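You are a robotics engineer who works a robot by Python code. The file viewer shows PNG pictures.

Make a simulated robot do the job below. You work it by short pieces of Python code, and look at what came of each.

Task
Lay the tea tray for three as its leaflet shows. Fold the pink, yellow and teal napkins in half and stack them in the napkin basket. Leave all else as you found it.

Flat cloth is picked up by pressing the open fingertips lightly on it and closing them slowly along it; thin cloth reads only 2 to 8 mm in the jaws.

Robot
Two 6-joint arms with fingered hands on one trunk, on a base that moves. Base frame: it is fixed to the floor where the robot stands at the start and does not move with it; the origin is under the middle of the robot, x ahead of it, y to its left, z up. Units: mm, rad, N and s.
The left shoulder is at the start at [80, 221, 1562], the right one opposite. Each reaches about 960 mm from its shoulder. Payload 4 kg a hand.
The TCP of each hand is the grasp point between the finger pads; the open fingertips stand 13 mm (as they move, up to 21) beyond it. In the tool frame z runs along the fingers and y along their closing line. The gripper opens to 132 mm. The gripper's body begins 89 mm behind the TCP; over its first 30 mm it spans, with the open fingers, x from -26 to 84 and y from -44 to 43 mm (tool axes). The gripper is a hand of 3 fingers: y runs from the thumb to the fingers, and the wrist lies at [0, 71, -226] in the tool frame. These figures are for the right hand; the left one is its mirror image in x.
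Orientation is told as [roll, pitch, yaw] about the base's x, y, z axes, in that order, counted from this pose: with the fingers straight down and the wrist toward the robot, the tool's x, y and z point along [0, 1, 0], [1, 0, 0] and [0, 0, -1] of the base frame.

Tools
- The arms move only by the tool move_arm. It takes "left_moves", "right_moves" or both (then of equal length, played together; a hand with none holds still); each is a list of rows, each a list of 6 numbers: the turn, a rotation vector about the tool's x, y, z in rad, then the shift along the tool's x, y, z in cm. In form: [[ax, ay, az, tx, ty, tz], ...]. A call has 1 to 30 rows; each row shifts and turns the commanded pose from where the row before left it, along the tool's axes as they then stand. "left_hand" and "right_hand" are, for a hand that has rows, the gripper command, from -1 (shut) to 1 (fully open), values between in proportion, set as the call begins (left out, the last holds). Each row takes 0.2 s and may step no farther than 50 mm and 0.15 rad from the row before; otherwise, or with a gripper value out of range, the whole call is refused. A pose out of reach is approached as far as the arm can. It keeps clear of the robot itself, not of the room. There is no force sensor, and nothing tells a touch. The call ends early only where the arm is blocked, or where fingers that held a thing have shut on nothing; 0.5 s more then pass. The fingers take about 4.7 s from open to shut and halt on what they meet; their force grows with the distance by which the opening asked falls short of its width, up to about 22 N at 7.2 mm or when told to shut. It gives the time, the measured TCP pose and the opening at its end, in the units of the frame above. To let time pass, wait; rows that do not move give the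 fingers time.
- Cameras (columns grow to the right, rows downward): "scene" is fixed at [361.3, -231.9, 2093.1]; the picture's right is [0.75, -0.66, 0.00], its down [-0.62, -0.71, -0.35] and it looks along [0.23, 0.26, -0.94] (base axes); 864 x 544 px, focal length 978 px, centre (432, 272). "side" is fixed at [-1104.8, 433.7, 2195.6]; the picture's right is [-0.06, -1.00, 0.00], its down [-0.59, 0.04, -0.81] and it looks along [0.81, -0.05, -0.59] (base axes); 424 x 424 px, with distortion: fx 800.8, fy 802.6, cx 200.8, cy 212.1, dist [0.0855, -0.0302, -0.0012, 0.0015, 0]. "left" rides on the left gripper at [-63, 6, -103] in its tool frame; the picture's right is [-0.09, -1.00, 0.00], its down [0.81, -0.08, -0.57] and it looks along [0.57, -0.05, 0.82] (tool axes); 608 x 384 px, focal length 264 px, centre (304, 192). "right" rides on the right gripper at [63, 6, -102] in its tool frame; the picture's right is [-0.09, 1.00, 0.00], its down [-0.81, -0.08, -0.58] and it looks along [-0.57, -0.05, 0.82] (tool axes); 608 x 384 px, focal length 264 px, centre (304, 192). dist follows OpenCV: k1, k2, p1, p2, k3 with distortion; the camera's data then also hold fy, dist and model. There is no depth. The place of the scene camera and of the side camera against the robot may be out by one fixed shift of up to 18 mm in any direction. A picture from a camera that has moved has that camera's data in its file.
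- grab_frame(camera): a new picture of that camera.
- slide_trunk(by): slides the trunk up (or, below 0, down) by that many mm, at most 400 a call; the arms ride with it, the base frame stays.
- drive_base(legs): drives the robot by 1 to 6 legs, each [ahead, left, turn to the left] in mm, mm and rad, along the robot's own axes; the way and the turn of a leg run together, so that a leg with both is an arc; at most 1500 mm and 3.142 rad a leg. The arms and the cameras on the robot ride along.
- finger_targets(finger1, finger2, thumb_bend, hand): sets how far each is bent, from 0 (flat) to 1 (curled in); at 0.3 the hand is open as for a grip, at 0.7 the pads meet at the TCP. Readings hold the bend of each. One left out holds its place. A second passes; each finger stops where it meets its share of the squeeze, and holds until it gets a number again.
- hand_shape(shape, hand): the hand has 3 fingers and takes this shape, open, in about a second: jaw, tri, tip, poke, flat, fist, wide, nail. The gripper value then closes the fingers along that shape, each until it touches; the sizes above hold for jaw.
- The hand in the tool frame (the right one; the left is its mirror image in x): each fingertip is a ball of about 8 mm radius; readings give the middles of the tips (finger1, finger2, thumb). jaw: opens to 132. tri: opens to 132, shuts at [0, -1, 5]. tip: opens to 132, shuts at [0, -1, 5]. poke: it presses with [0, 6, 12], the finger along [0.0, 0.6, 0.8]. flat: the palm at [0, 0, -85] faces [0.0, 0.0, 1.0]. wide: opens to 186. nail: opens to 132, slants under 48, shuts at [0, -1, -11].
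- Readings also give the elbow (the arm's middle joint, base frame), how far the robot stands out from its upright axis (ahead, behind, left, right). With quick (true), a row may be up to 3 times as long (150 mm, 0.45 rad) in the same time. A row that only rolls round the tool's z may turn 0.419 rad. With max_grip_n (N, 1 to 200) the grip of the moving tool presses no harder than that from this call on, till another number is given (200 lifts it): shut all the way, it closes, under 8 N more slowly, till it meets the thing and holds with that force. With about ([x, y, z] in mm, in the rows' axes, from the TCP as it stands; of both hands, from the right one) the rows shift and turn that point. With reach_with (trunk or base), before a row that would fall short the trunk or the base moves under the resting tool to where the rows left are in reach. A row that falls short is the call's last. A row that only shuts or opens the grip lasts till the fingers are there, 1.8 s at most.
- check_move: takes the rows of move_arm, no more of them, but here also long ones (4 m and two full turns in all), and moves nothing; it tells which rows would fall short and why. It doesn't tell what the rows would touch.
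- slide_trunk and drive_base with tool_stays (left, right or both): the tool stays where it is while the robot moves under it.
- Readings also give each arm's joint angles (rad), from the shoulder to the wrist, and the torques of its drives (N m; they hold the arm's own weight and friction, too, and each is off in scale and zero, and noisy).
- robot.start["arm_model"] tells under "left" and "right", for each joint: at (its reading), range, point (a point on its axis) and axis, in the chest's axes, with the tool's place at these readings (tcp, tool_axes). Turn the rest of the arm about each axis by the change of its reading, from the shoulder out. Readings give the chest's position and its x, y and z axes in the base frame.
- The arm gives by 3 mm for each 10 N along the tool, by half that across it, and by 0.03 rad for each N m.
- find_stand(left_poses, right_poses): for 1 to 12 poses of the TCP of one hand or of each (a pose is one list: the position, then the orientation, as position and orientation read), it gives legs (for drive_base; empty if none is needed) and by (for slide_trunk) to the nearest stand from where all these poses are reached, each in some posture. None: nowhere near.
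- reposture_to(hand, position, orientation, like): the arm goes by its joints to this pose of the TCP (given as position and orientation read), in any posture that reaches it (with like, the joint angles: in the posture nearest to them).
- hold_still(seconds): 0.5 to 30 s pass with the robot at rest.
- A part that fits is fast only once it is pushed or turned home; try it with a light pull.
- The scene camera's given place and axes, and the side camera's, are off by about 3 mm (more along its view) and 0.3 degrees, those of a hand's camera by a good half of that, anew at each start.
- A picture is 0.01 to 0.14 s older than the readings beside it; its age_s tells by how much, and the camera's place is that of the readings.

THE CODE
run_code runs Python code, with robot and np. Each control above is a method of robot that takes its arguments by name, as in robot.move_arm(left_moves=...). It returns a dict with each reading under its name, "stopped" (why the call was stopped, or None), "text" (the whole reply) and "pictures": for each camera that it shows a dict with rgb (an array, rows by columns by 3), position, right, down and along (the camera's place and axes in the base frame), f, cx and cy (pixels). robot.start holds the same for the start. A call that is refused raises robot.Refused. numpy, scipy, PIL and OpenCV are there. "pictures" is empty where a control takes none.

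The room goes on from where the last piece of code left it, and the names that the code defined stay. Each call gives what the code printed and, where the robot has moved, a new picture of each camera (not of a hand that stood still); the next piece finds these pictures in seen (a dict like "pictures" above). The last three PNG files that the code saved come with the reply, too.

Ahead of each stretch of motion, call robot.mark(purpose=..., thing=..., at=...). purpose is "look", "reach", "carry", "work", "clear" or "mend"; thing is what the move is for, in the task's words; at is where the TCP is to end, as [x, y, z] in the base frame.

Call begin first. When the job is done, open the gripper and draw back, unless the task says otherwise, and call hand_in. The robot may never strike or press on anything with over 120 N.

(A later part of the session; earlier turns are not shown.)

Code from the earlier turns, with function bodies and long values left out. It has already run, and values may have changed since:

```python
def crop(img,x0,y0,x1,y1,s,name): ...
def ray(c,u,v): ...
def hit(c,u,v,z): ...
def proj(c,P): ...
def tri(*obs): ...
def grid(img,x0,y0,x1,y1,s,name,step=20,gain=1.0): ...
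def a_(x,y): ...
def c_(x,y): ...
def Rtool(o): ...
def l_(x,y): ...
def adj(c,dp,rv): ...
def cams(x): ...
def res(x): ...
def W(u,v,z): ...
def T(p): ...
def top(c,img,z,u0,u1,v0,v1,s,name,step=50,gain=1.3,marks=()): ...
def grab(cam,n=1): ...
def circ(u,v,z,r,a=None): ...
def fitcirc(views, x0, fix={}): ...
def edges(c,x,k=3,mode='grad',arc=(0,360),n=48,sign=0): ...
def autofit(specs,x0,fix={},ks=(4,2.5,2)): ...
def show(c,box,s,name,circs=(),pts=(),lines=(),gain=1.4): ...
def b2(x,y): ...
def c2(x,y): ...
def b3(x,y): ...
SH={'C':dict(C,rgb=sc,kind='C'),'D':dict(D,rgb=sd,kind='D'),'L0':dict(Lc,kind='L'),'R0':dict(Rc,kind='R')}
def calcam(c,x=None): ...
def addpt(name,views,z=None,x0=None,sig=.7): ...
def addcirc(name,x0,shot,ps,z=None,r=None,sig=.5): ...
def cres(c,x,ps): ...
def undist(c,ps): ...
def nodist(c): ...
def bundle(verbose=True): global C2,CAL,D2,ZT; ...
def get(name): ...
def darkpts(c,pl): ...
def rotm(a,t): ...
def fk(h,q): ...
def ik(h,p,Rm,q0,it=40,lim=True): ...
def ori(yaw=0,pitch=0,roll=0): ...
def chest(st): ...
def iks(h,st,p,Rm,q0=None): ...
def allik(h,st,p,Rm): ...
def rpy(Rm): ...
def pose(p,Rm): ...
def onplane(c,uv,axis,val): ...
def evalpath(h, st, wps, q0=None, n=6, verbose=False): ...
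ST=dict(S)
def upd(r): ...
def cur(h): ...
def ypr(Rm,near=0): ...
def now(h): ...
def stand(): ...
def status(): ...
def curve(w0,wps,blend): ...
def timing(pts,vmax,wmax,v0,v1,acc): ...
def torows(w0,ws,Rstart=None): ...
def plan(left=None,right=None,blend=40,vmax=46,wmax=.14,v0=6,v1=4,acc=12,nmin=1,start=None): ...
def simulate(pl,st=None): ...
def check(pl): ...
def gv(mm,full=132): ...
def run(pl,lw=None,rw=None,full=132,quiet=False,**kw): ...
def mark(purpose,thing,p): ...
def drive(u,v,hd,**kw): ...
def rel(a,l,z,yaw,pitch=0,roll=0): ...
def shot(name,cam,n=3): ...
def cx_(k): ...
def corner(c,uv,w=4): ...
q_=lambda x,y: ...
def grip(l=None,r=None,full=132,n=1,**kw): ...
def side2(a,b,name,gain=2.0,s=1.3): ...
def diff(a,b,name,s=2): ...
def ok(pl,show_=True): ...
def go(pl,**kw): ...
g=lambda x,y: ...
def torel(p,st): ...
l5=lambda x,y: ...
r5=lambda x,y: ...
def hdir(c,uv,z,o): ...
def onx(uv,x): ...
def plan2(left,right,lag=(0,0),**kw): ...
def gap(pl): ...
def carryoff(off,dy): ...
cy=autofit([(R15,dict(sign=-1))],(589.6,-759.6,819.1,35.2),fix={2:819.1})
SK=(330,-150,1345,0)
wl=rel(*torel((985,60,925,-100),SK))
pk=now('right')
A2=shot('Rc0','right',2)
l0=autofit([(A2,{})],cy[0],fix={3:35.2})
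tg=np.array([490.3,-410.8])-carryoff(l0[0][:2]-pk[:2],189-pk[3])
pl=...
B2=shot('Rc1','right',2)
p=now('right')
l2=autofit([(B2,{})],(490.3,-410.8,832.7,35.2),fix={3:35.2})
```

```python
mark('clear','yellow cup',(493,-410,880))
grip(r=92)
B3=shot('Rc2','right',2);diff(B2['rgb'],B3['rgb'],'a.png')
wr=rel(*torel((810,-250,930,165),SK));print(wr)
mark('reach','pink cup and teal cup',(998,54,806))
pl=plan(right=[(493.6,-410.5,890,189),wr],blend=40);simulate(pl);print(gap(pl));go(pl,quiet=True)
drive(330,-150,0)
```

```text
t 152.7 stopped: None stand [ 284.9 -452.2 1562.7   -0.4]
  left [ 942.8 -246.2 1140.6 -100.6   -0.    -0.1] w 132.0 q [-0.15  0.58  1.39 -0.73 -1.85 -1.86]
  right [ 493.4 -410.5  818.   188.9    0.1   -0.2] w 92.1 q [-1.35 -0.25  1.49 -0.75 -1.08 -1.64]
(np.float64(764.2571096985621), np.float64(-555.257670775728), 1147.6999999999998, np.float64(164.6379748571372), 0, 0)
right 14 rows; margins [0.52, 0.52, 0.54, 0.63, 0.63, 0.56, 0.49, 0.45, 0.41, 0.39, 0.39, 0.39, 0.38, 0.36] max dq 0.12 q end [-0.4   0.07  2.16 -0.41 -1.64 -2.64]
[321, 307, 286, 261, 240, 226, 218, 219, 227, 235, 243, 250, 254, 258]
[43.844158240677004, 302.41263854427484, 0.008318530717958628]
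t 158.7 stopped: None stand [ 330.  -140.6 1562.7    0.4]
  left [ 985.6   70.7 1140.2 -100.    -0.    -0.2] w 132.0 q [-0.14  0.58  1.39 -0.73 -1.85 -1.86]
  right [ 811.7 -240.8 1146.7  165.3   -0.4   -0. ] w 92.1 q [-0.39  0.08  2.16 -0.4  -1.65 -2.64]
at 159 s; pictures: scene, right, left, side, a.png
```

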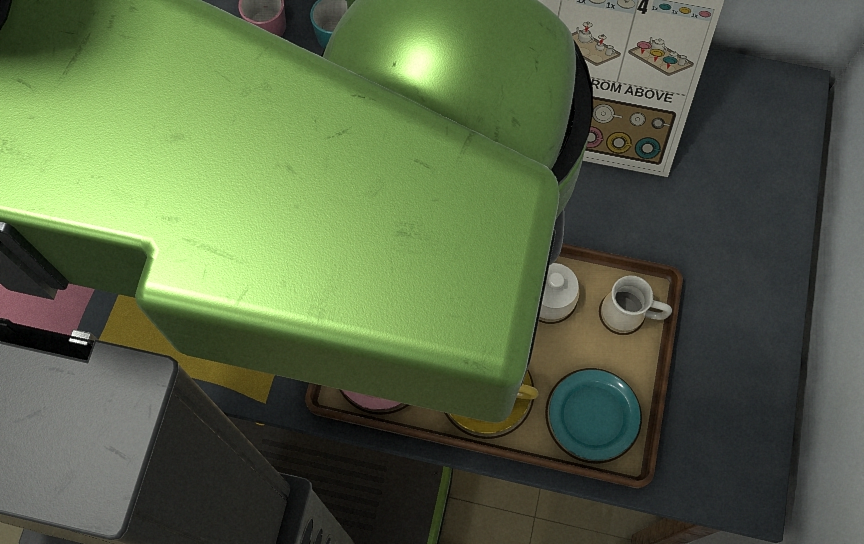

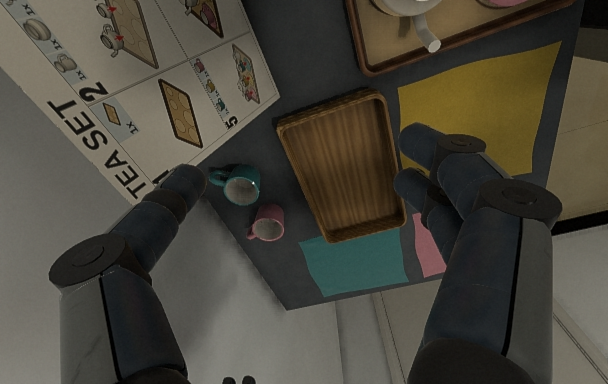

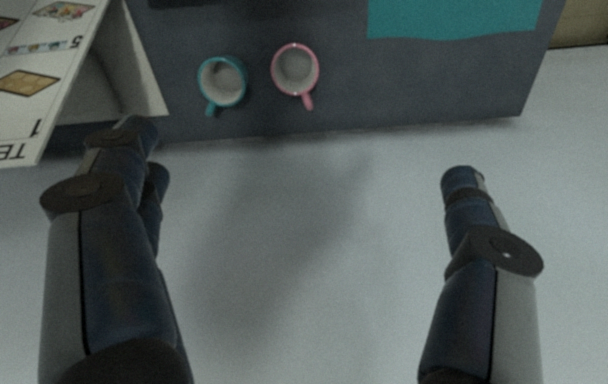

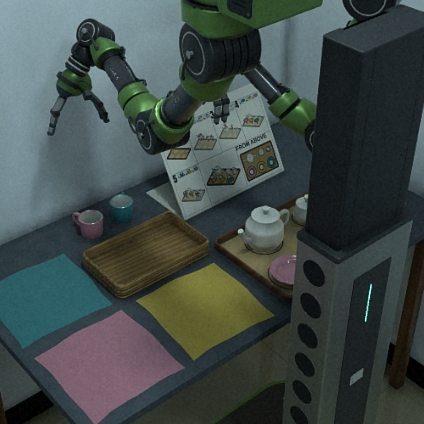

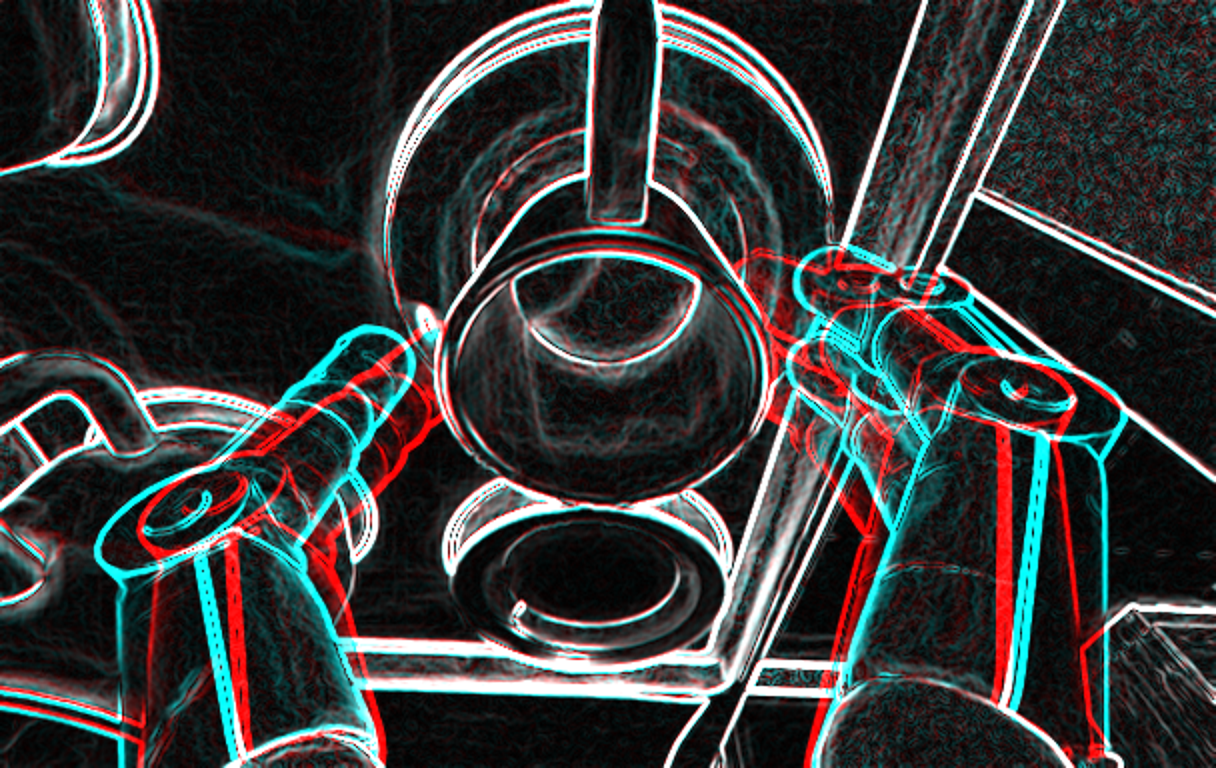

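```python
R16=shot('R16','right',4);L16=shot('L16','left',4)
upd(robot.slide_trunk(by=-215));status()
L17=shot('L17','left',5);R17=shot('R17','right',5)
cp=autofit([(L17,dict(sign=-1))],(998.2,53.9,819.5,35.2),fix={2:819.5});ct=autofit([(L17,dict(sign=-1))],(1006,-59.2,819.5,35.2),fix={2:819.5});print(cp,ct)
def hl(c,a): return [(c[0]+r*np.cos(np.radians(a)),c[1]+r*np.sin(np.radians(a)),z) for r,z in[(35,808),(55,808),(66,795),(55,775),(32,772)]]
show(L17,(60,0,420,260),3.6,'a.png',circs=[cp[0],ct[0]],lines=[hl(cp[0],16),hl(ct[0],-47)],gain=1.5)
show(calcam(SH['L16']),(180,20,340,130),8,'b.png',circs=[cp[0],ct[0]],lines=[hl(cp[0],16),hl(ct[0],-47)],gain=1.5)
show(R17,(60,150,420,384),3.6,'c.png',circs=[cp[0],ct[0]],lines=[hl(cp[0],16),hl(ct[0],-47)],gain=2)
```

```text
t 161.8 stopped: None stand [ 330.1 -140.7 1348.     0.4]
  left [ 985.3   69.1  926.7 -100.    -0.    -0.1] w 132.0 q [-0.14  0.58  1.4  -0.73 -1.85 -1.86]
  right [ 811.5 -242.4  932.6  165.3   -0.4    0.1] w 92.1 q [-0.39  0.08  2.17 -0.4  -1.65 -2.64]
(array([998.6,  54.5, 819.5,  35.3]), 0.19, [48]) (array([1006.5,  -58.4,  819.5,   35.1]), 0.64, [46])
at 162 s; pictures: scene, right, left, side, a.png, b.png, c.png
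```

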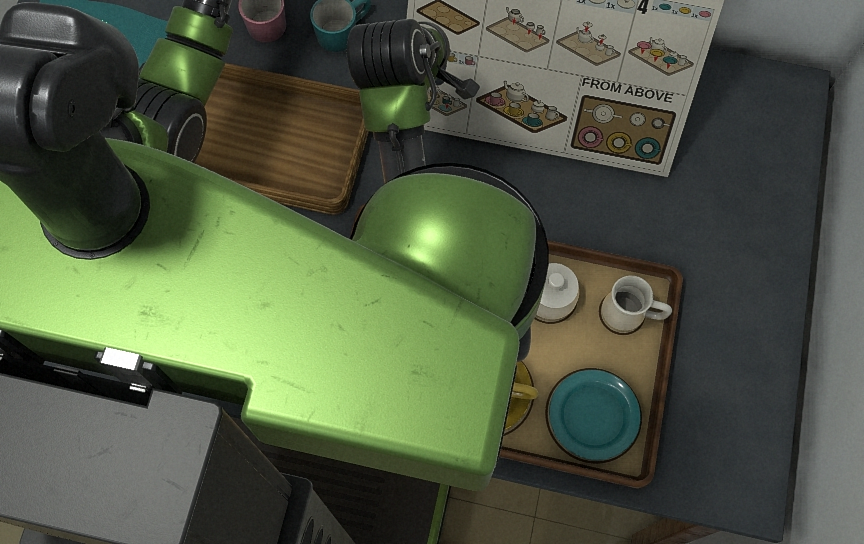

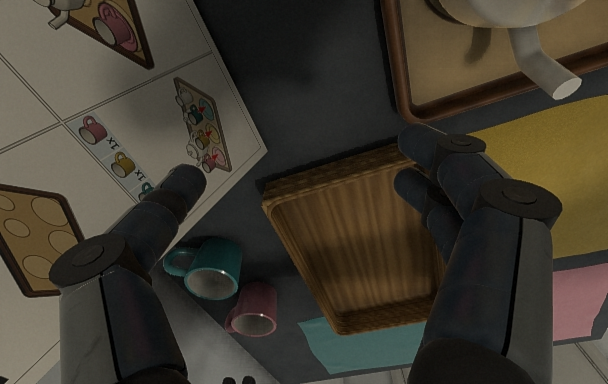

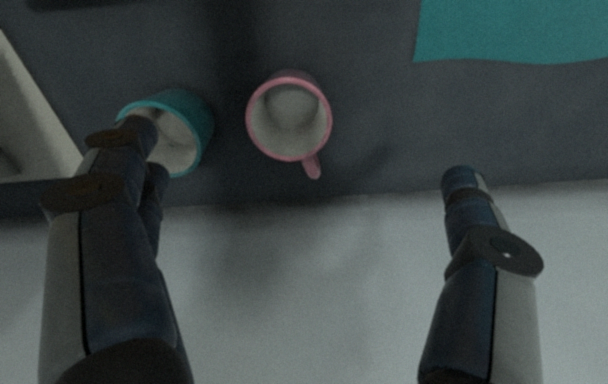

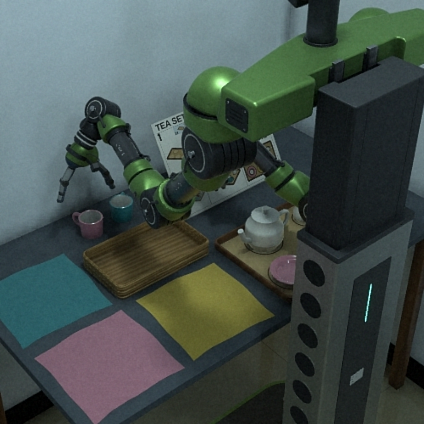

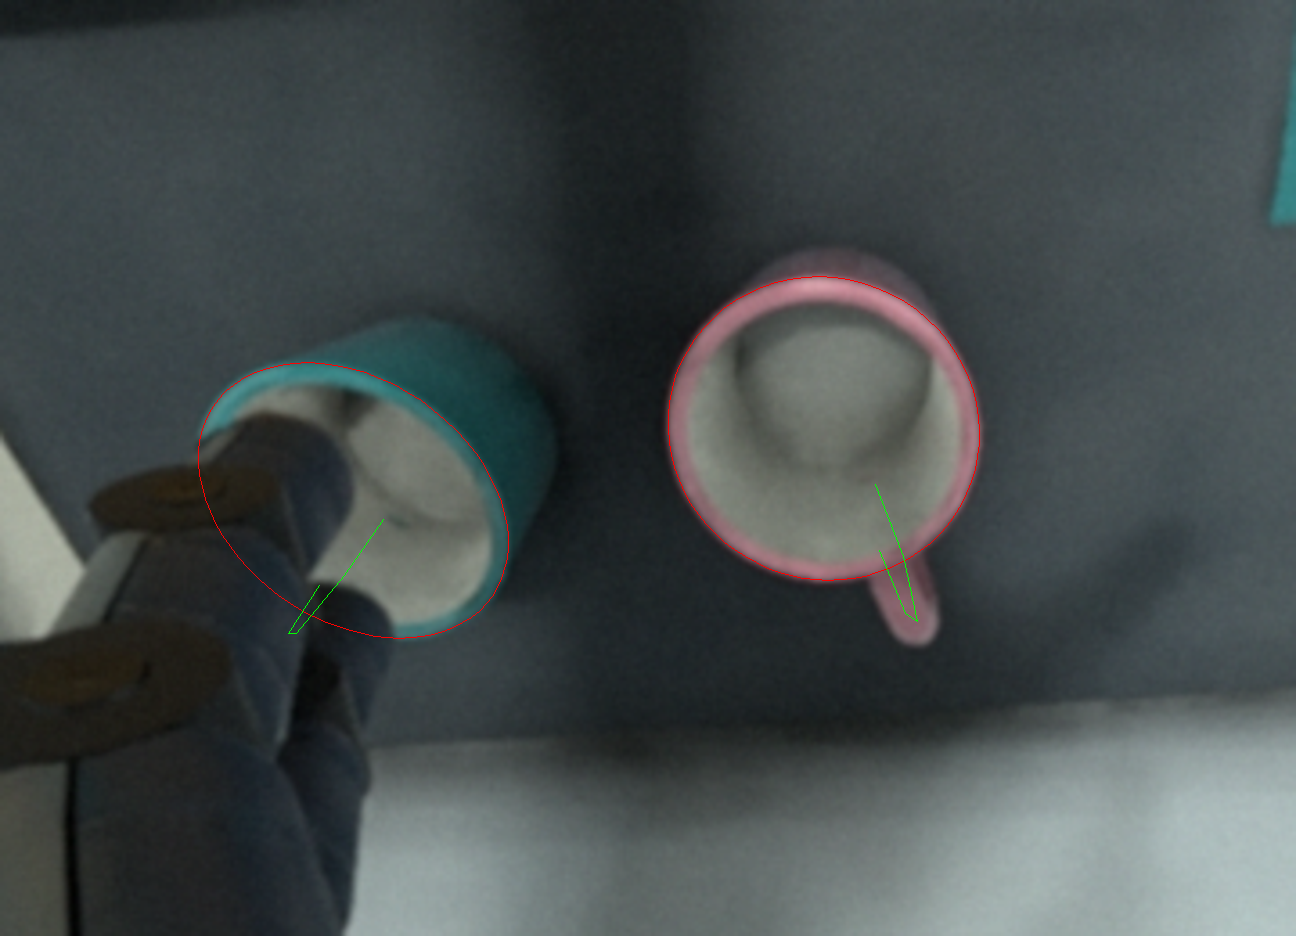

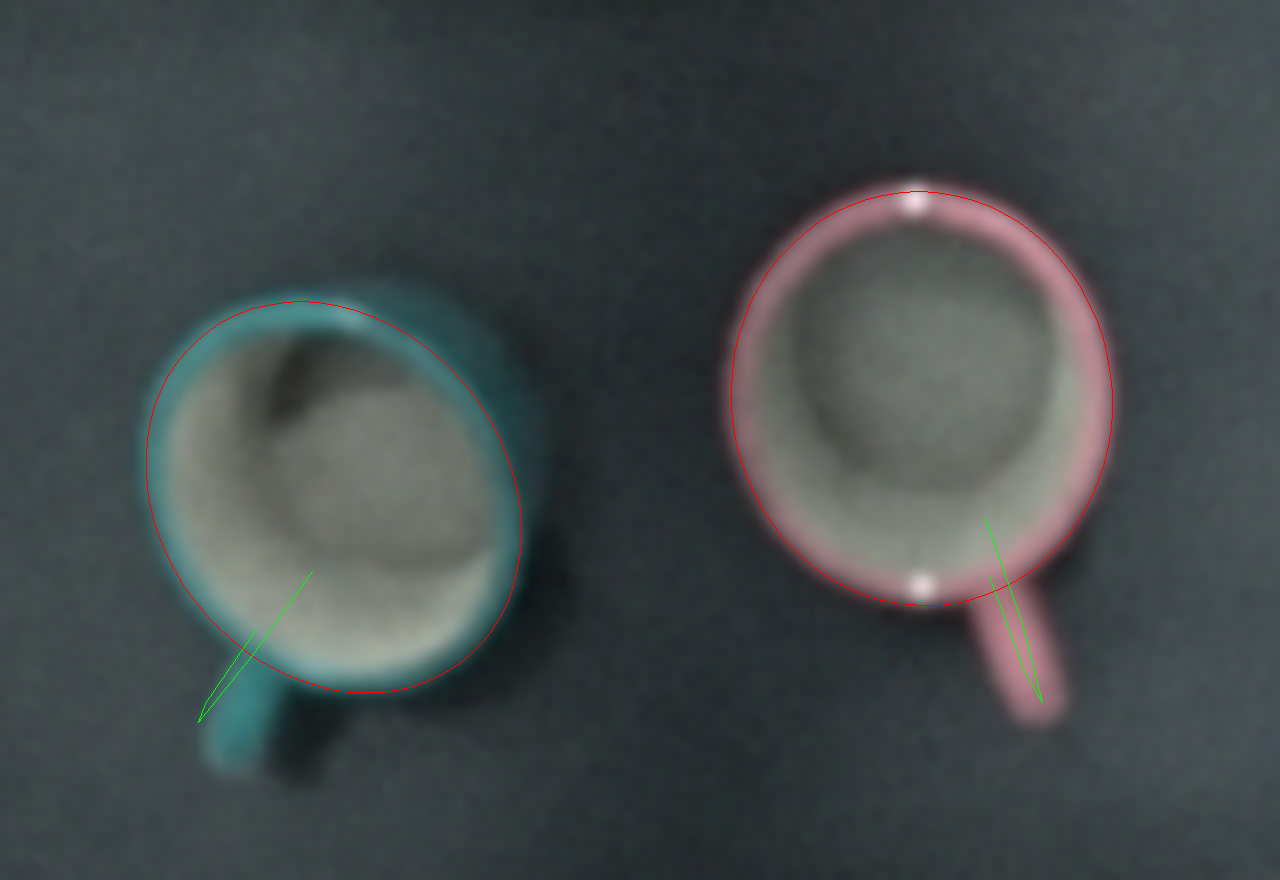

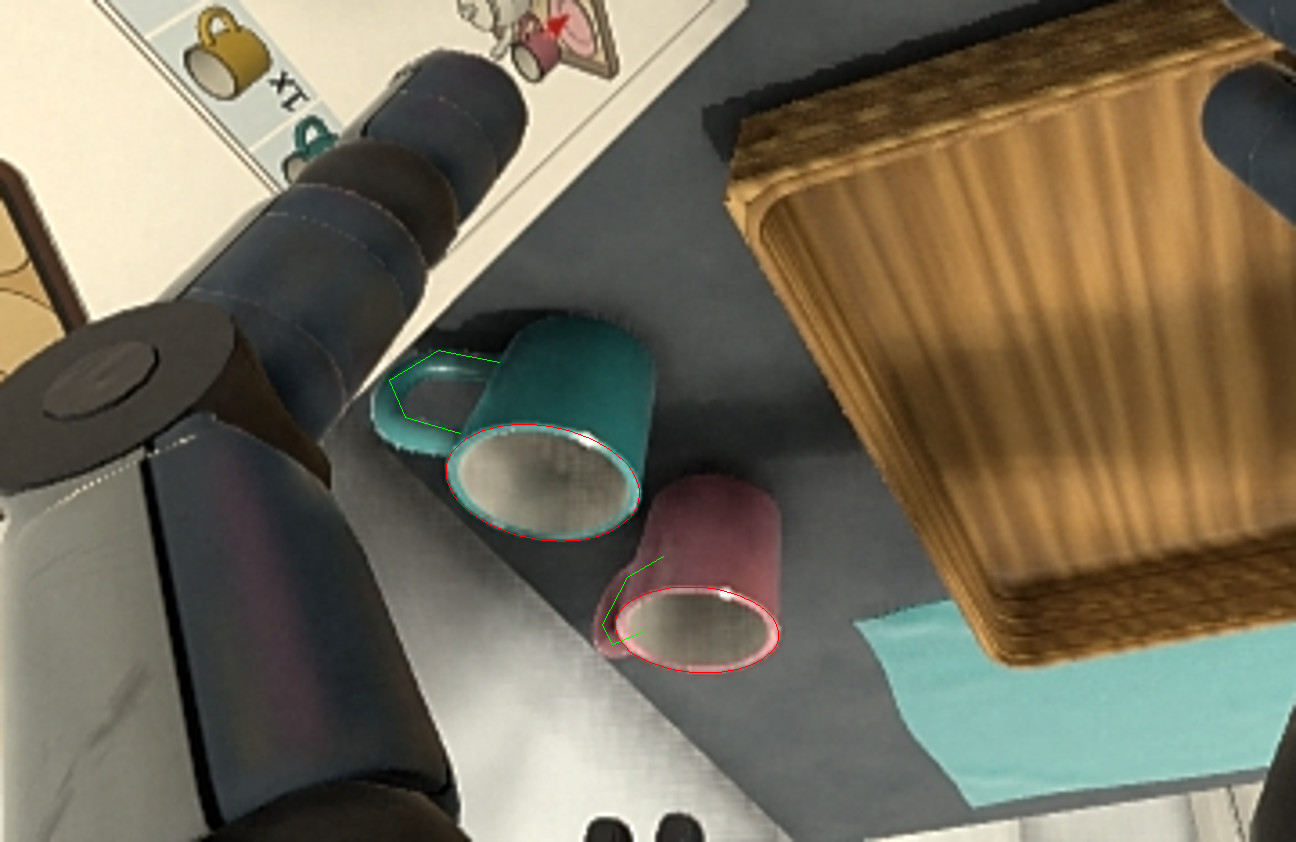

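```python
mark('reach','pink cup',(998.5,54.3,806))
pl=plan(left=[(998.5,56,865,-82),(998.5,54.8,806,-80)],blend=20,vmax=16,nmin=10);simulate(pl);print(pl['left']['ws'][:,2].round());go(pl,lw=92)
grip(l=0,max_grip_n=16);pkL=now('left')
AL=shot('Lc0','left',3)
lp=autofit([(AL,{})],cp[0],fix={3:35.2});print('cup at pick',lp)
pl=plan2([(996,60,865,-88),(900,230,915,-125)],[(900,-100,920,178),(1006.3,-58.8,880,191),(1006.3,-58.8,806,191)],lag=(0,4),blend={'left':[35],'right':[50,35]},acc=9,vmax={'left':40,'right':30});simulate(pl);print(ok(pl),gap(pl));print(pl['right']['ws'][:,:4].round())
```

```text
left 10 rows; margins [0.15, 0.15, 0.14, 0.14, 0.14, 0.16, 0.18, 0.21, 0.24, 0.26] max dq 0.09 q end [-0.16  0.69  0.83 -0.66 -1.75 -1.28]
[918. 905. 892. 880. 867. 853. 840. 827. 814. 806.]
t 164.3 stopped: None stand [ 330.1 -140.7 1348.     0.4]
  left [999.   54.9 805.  -80.3   0.1   0.2] w 92.1 q [-0.16  0.68  0.86 -0.67 -1.75 -1.3 ]
  right [ 811.3 -242.5  931.8  165.3   -0.4    0.1] w 92.1 q [-0.39  0.08  2.16 -0.4  -1.65 -2.64]
t 167.1 stopped: None stand [ 330.1 -140.7 1348.     0.4]
  left [998.2  54.4 804.9 -80.2   0.1   0.2] w 58.9 q [-0.16  0.68  0.87 -0.67 -1.75 -1.3 ]
  right [ 811.5 -242.4  931.6  165.3   -0.4    0.1] w 92.1 q [-0.39  0.08  2.16 -0.4  -1.65 -2.64]
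cup at pick (array([999.1,  54.2, 819.3,  35.2]), 0.62, [43])
left 18 rows; margins [0.25, 0.22, 0.2, 0.22, 0.28, 0.34, 0.39, 0.42, 0.44, 0.45, 0.45, 0.45, 0.45, 0.45, 0.45, 0.45, 0.45, 0.45] max dq 0.19 q end [ 0.19  0.29  1.8  -0.46 -1.56 -2.51]
right 18 rows; margins [0.36, 0.36, 0.36, 0.36, 0.36, 0.37, 0.37, 0.38, 0.38, 0.37, 0.36, 0.32, 0.28, 0.23, 0.22, 0.24, 0.25, 0.26] max dq 0.15 q end [-0.5   0.65  0.91 -0.25 -0.9  -2.74]
True [255, 256, 260, 277, 290, 299, 301, 297, 288, 277, 264, 257, 257, 257, 262, 269, 275, 278]
[[ 812. -242.  932.  165.]
 [ 812. -242.  932.  165.]
 [ 812. -242.  932.  165.]
 [ 812. -242.  932.  165.]
 [ 817. -233.  931.  166.]
 [ 827. -217.  930.  168.]
 [ 842. -193.  928.  170.]
 [ 858. -168.  926.  172.]
 [ 874. -142.  923.  174.]
 [ 892. -119.  920.  177.]
 [ 914.  -99.  914.  180.]
 [ 939.  -85.  905.  183.]
 [ 965.  -75.  896.  186.]
 [ 990.  -65.  883.  189.]
 [1005.  -59.  858.  191.]
 [1006.  -59.  832.  191.]
 [1006.  -59.  815.  191.]
 [1006.  -59.  806.  191.]]
at 167 s; pictures: scene, left, side
```

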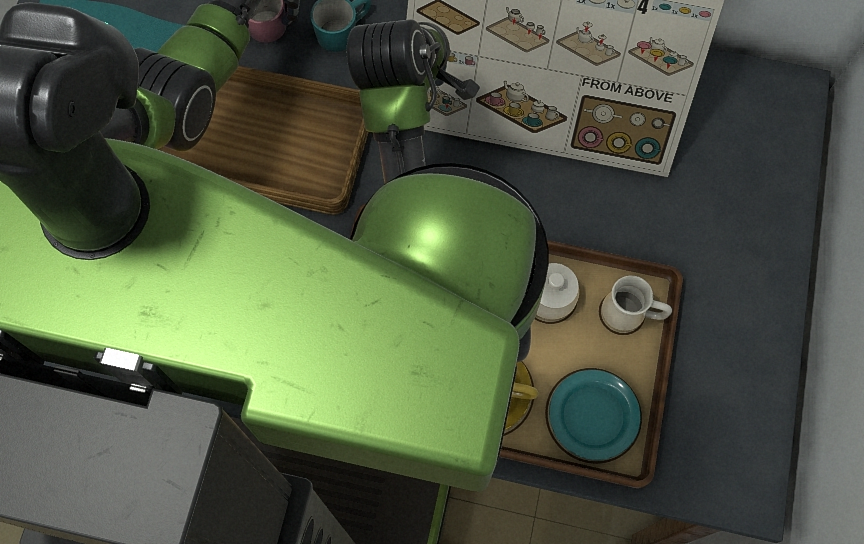

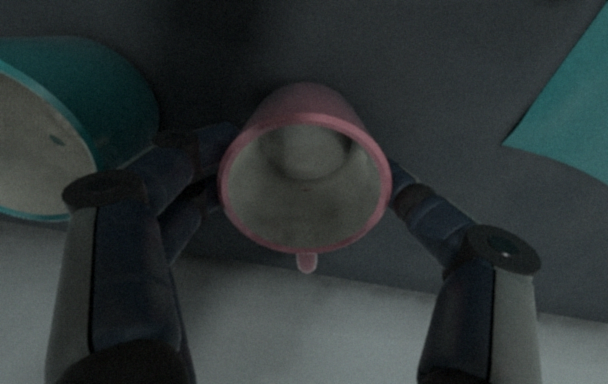

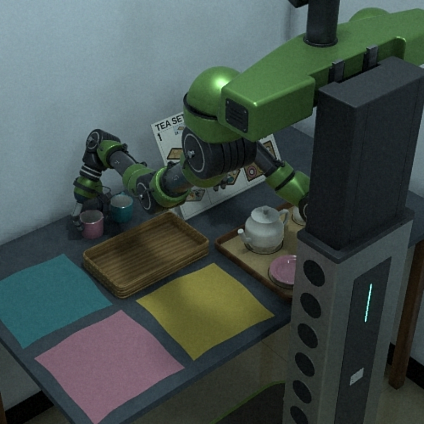

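```python
pl=plan2([(996,58,868,-88),(790,130,950,-150)],[(895,-95,920,178),(1006.3,-58.8,880,191),(1006.3,-58.8,806,191)],lag=(0,5),blend={'left':[35],'right':[50,35]},acc=9,vmax={'left':40,'right':30});simulate(pl);print(gap(pl))
assert min(gap(pl))>170
mark('reach','teal cup',(1006.3,-58.8,806))
go(pl,rw=94)
grip(r=0,max_grip_n=16);pkR=now('right')
AR=shot('Rc3','right',3)
lt=autofit([(AR,{})],ct[0],fix={3:35.2});print('cup at pick',lt)
show(AR,(100,0,500,300),3,'a.png',circs=[lt[0]],lines=[hl(lt[0],-37)],gain=2)
BL=shot('Lc1','left',3);diff(AL['rgb'],BL['rgb'],'b.png')
```

```text
left 20 rows; margins [0.25, 0.22, 0.19, 0.19, 0.21, 0.24, 0.27, 0.29, 0.32, 0.33, 0.31, 0.24, 0.21, 0.21, 0.21, 0.21, 0.21, 0.21, 0.21, 0.21] max dq 0.19 q end [ 0.04  0.01  2.3  -0.3  -1.66 -2.79]
right 20 rows; margins [0.36, 0.36, 0.36, 0.36, 0.36, 0.36, 0.37, 0.37, 0.38, 0.39, 0.39, 0.38, 0.35, 0.31, 0.27, 0.23, 0.22, 0.24, 0.25, 0.26] max dq 0.14 q end [-0.5   0.65  0.91 -0.25 -0.9  -2.74]
[255, 255, 255, 256, 260, 256, 247, 234, 221, 214, 211, 215, 220, 227, 237, 244, 248, 248, 248, 248]
t 172.3 stopped: None stand [ 330.1 -140.7 1348.     0.4]
  left [ 790.3  130.   950.4 -149.7    0.    -0.3] w 58.9 q [ 0.04  0.    2.31 -0.3  -1.67 -2.79]
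  right [1005.8  -59.5  805.9  191.     0.2   -0.1] w 94.5 q [-0.5   0.64  0.93 -0.26 -0.91 -2.74]
t 174.6 stopped: None stand [ 330.1 -140.7 1348.     0.4]
  left [ 790.4  130.1  950.5 -149.7    0.    -0.3] w 58.9 q [ 0.04  0.01  2.31 -0.3  -1.67 -2.79]
  right [1005.7  -59.6  805.3  191.     0.2   -0.1] w 59.4 q [-0.5   0.64  0.93 -0.26 -0.91 -2.74]
cup at pick (array([1005. ,  -58.6,  818.8,   35.2]), 0.96, [34])
at 175 s; pictures: scene, right, left, side, a.png, b.png
```

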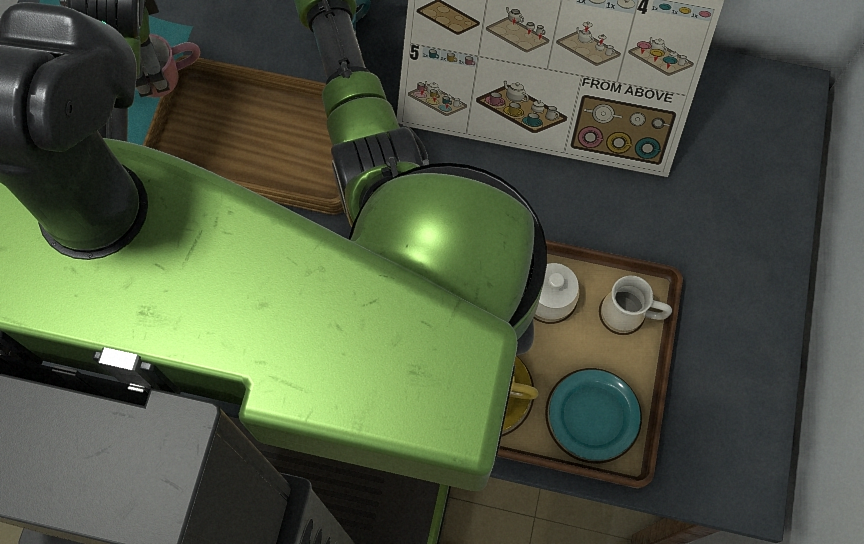

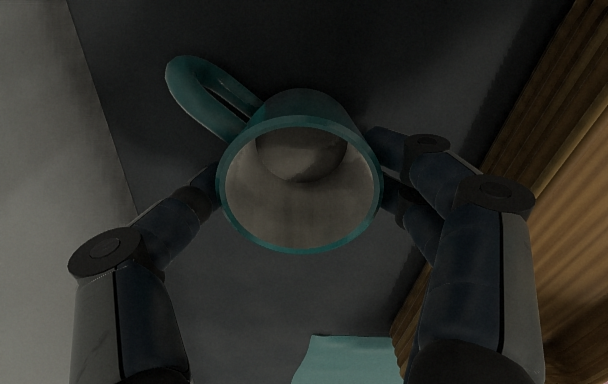

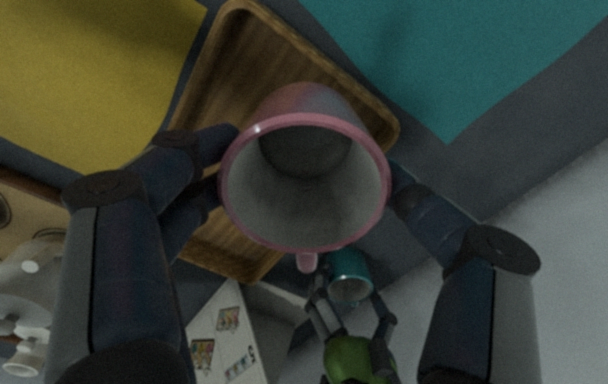

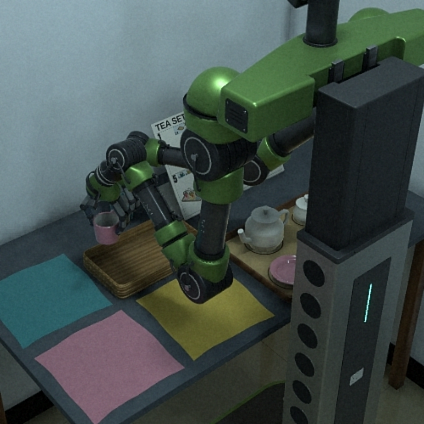

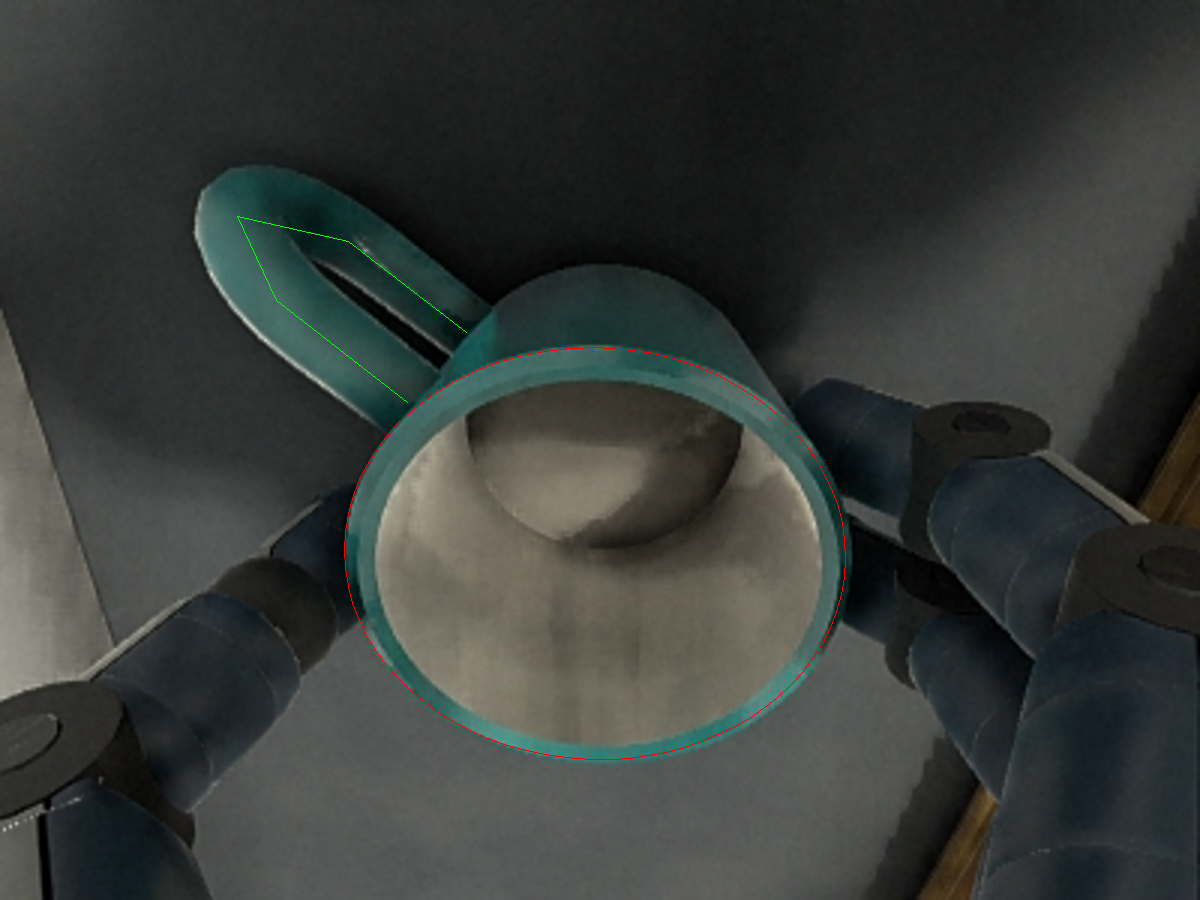

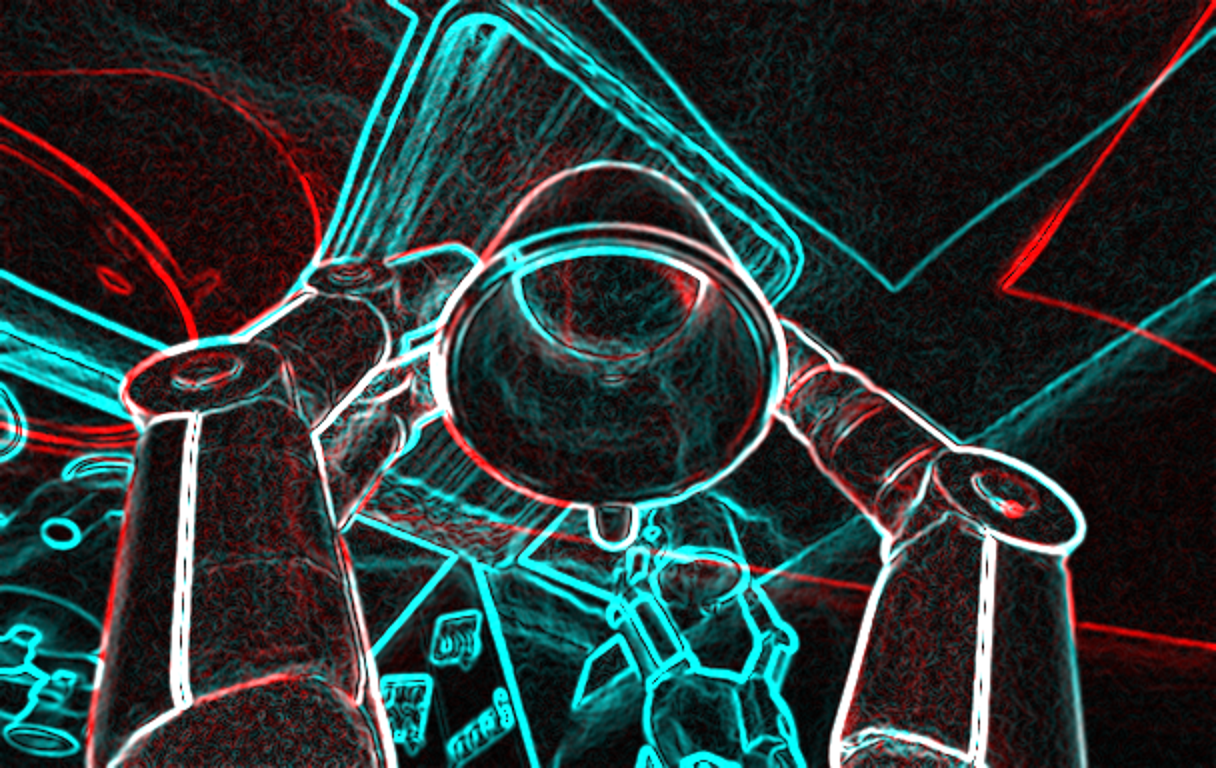

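```python
mark('carry','pink cup and teal cup',(490,-562,818))
pl=plan(right=[(1000,-59,880,190),(870,-105,940,175),(795,-260,955,160)],blend=[40,60],vmax=42,acc=9);simulate(pl);print(gap(pl));go(pl,quiet=True)
drive(110,-330,0)
C5=shot('C5','scene',4)
yl=pkL[3]-106;yr=pkR[3]-53
tl=np.array([490.2,-261.3])-carryoff(lp[0][:2]-pkL[:2],-106);tr=np.array([490.2,-562])-carryoff(lt[0][:2]-pkR[:2],-53);print(tl,tr,yl,yr)
pl=plan(left=[(tl[0],tl[1]+15,900,yl),(*tl,850,yl),(*tl,828,yl)],right=[(tr[0],tr[1]+8,900,yr),(*tr,850,yr),(*tr,828,yr)],blend=[45,10],vmax=36,acc=7,v1=3);simulate(pl);print(ok(pl),gap(pl))
```

```text
right 13 rows; margins [0.26, 0.24, 0.24, 0.26, 0.32, 0.37, 0.4, 0.37, 0.33, 0.3, 0.28, 0.27, 0.27] max dq 0.19 q end [-0.37  0.06  2.25 -0.45 -1.74 -2.62]
[248, 247, 245, 238, 226, 216, 218, 237, 265, 291, 311, 324, 331]
[-220.68531838759134, -188.5988151129027, -0.006681469282041386]
t 179.8 stopped: None stand [ 109.7 -321.8 1348.    -0.5]
  left [ 575.9  -59.   949.  -150.4   -0.1   -0.4] w 58.9 q [ 0.04  0.01  2.3  -0.3  -1.67 -2.79]
  right [ 576.4 -448.8  955.6  159.4   -0.4    0.1] w 58.9 q [-0.37  0.08  2.25 -0.44 -1.74 -2.63]
[ 490.667 -260.548] [ 489.805 -563.201] -186.23265171639952 138.01647692022493
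left 12 rows; margins [0.22, 0.21, 0.21, 0.2, 0.2, 0.19, 0.2, 0.24, 0.28, 0.31, 0.32, 0.33] max dq 0.10 q end [-0.58 -0.27  2.17 -0.31 -1.28 -2.67]
right 12 rows; margins [0.27, 0.27, 0.28, 0.25, 0.23, 0.2, 0.2, 0.23, 0.27, 0.31, 0.33, 0.34] max dq 0.07 q end [-0.12 -0.33  2.22 -0.51 -1.41 -2.34]
True [329, 325, 318, 310, 301, 294, 285, 272, 265, 262, 262, 262]
at 180 s; pictures: scene, right, left, side
```

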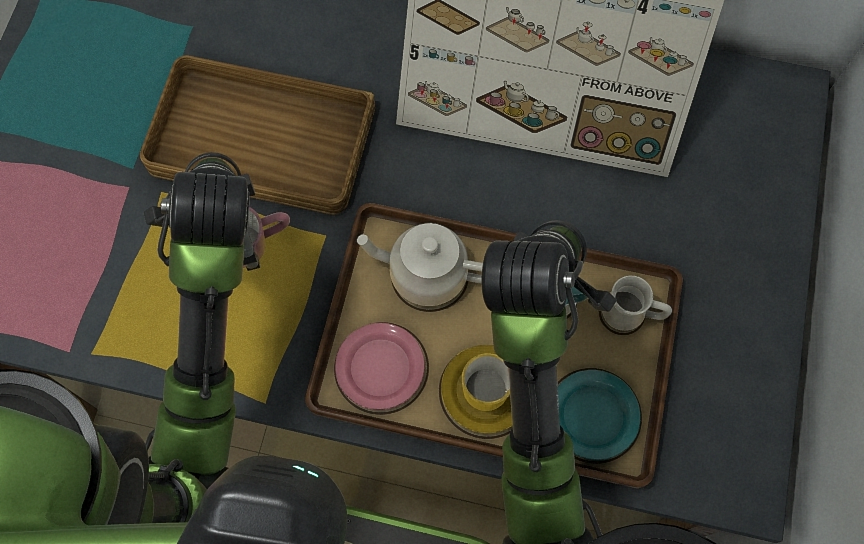

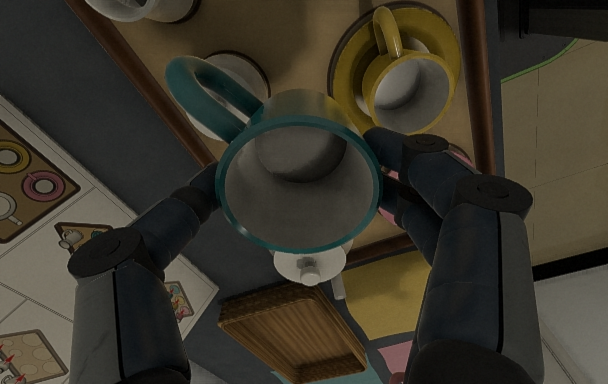

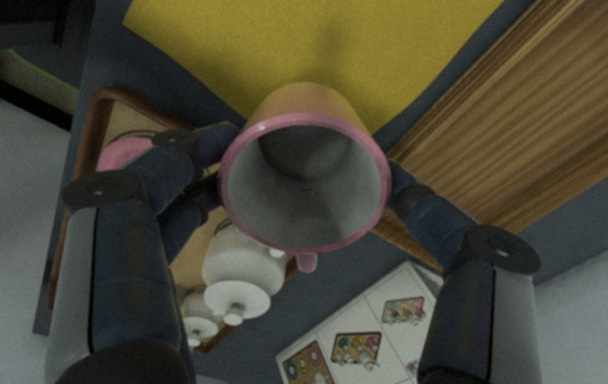

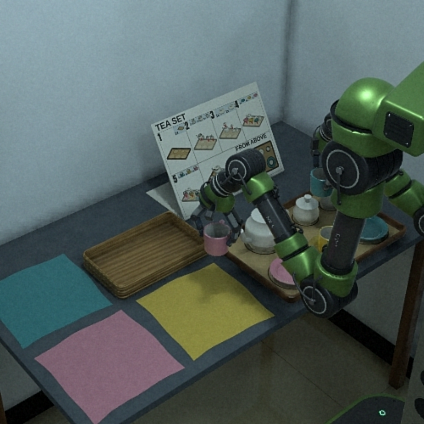

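```python
go(pl,quiet=True)
pl=plan(left=[(*tl,816.9,yl)],right=[(*tr,817.2,yr)],v0=6,v1=2,acc=4);go(pl)
BL=shot('Lc2','left',3);BR=shot('Rc4','right',3)
print(autofit([(BL,{})],(490,-261,832,35.2),fix={3:35.2}),autofit([(BR,{})],(490,-562,832,35.2),fix={3:35.2}))
mark('clear','pink cup and teal cup',(490,-562,900))
grip(l=92,r=92)
BL2=shot('Lc3','left',3);BR2=shot('Rc5','right',3);diff(BL['rgb'],BL2['rgb'],'a.png',1.5);diff(BR['rgb'],BR2['rgb'],'b.png',1.5)
top(calcam(SH['C5']),SH['C5']['rgb'],760.5,380,1020,-200,480,2,'c.png');
```

```text
t 184.3 stopped: None stand [ 109.5 -321.9 1348.2   -0.5]
  left [ 491.  -260.1  817.3 -186.1    0.2   -0. ] w 59.1 q [-0.56 -0.28  2.15 -0.31 -1.24 -2.67]
  right [ 489.8 -563.2  818.6  138.1    0.1   -0.1] w 58.9 q [-0.14 -0.34  2.2  -0.52 -1.39 -2.31]
(array([ 490.9, -260. ,  832.7,   35.2]), 0.69, [45]) (array([ 490.6, -561.6,  831.4,   35.2]), 0.81, [43])
t 186.1 stopped: None stand [ 109.5 -321.9 1348.    -0.5]
  left [ 490.6 -260.4  816.8 -186.1    0.2   -0. ] w 91.0 q [-0.56 -0.28  2.15 -0.31 -1.24 -2.67]
  right [ 489.7 -562.6  817.4  138.1   -0.1    0.3] w 92.9 q [-0.13 -0.34  2.2  -0.51 -1.39 -2.31]
at 186 s; pictures: scene, right, left, side, a.png, b.png, c.png
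```

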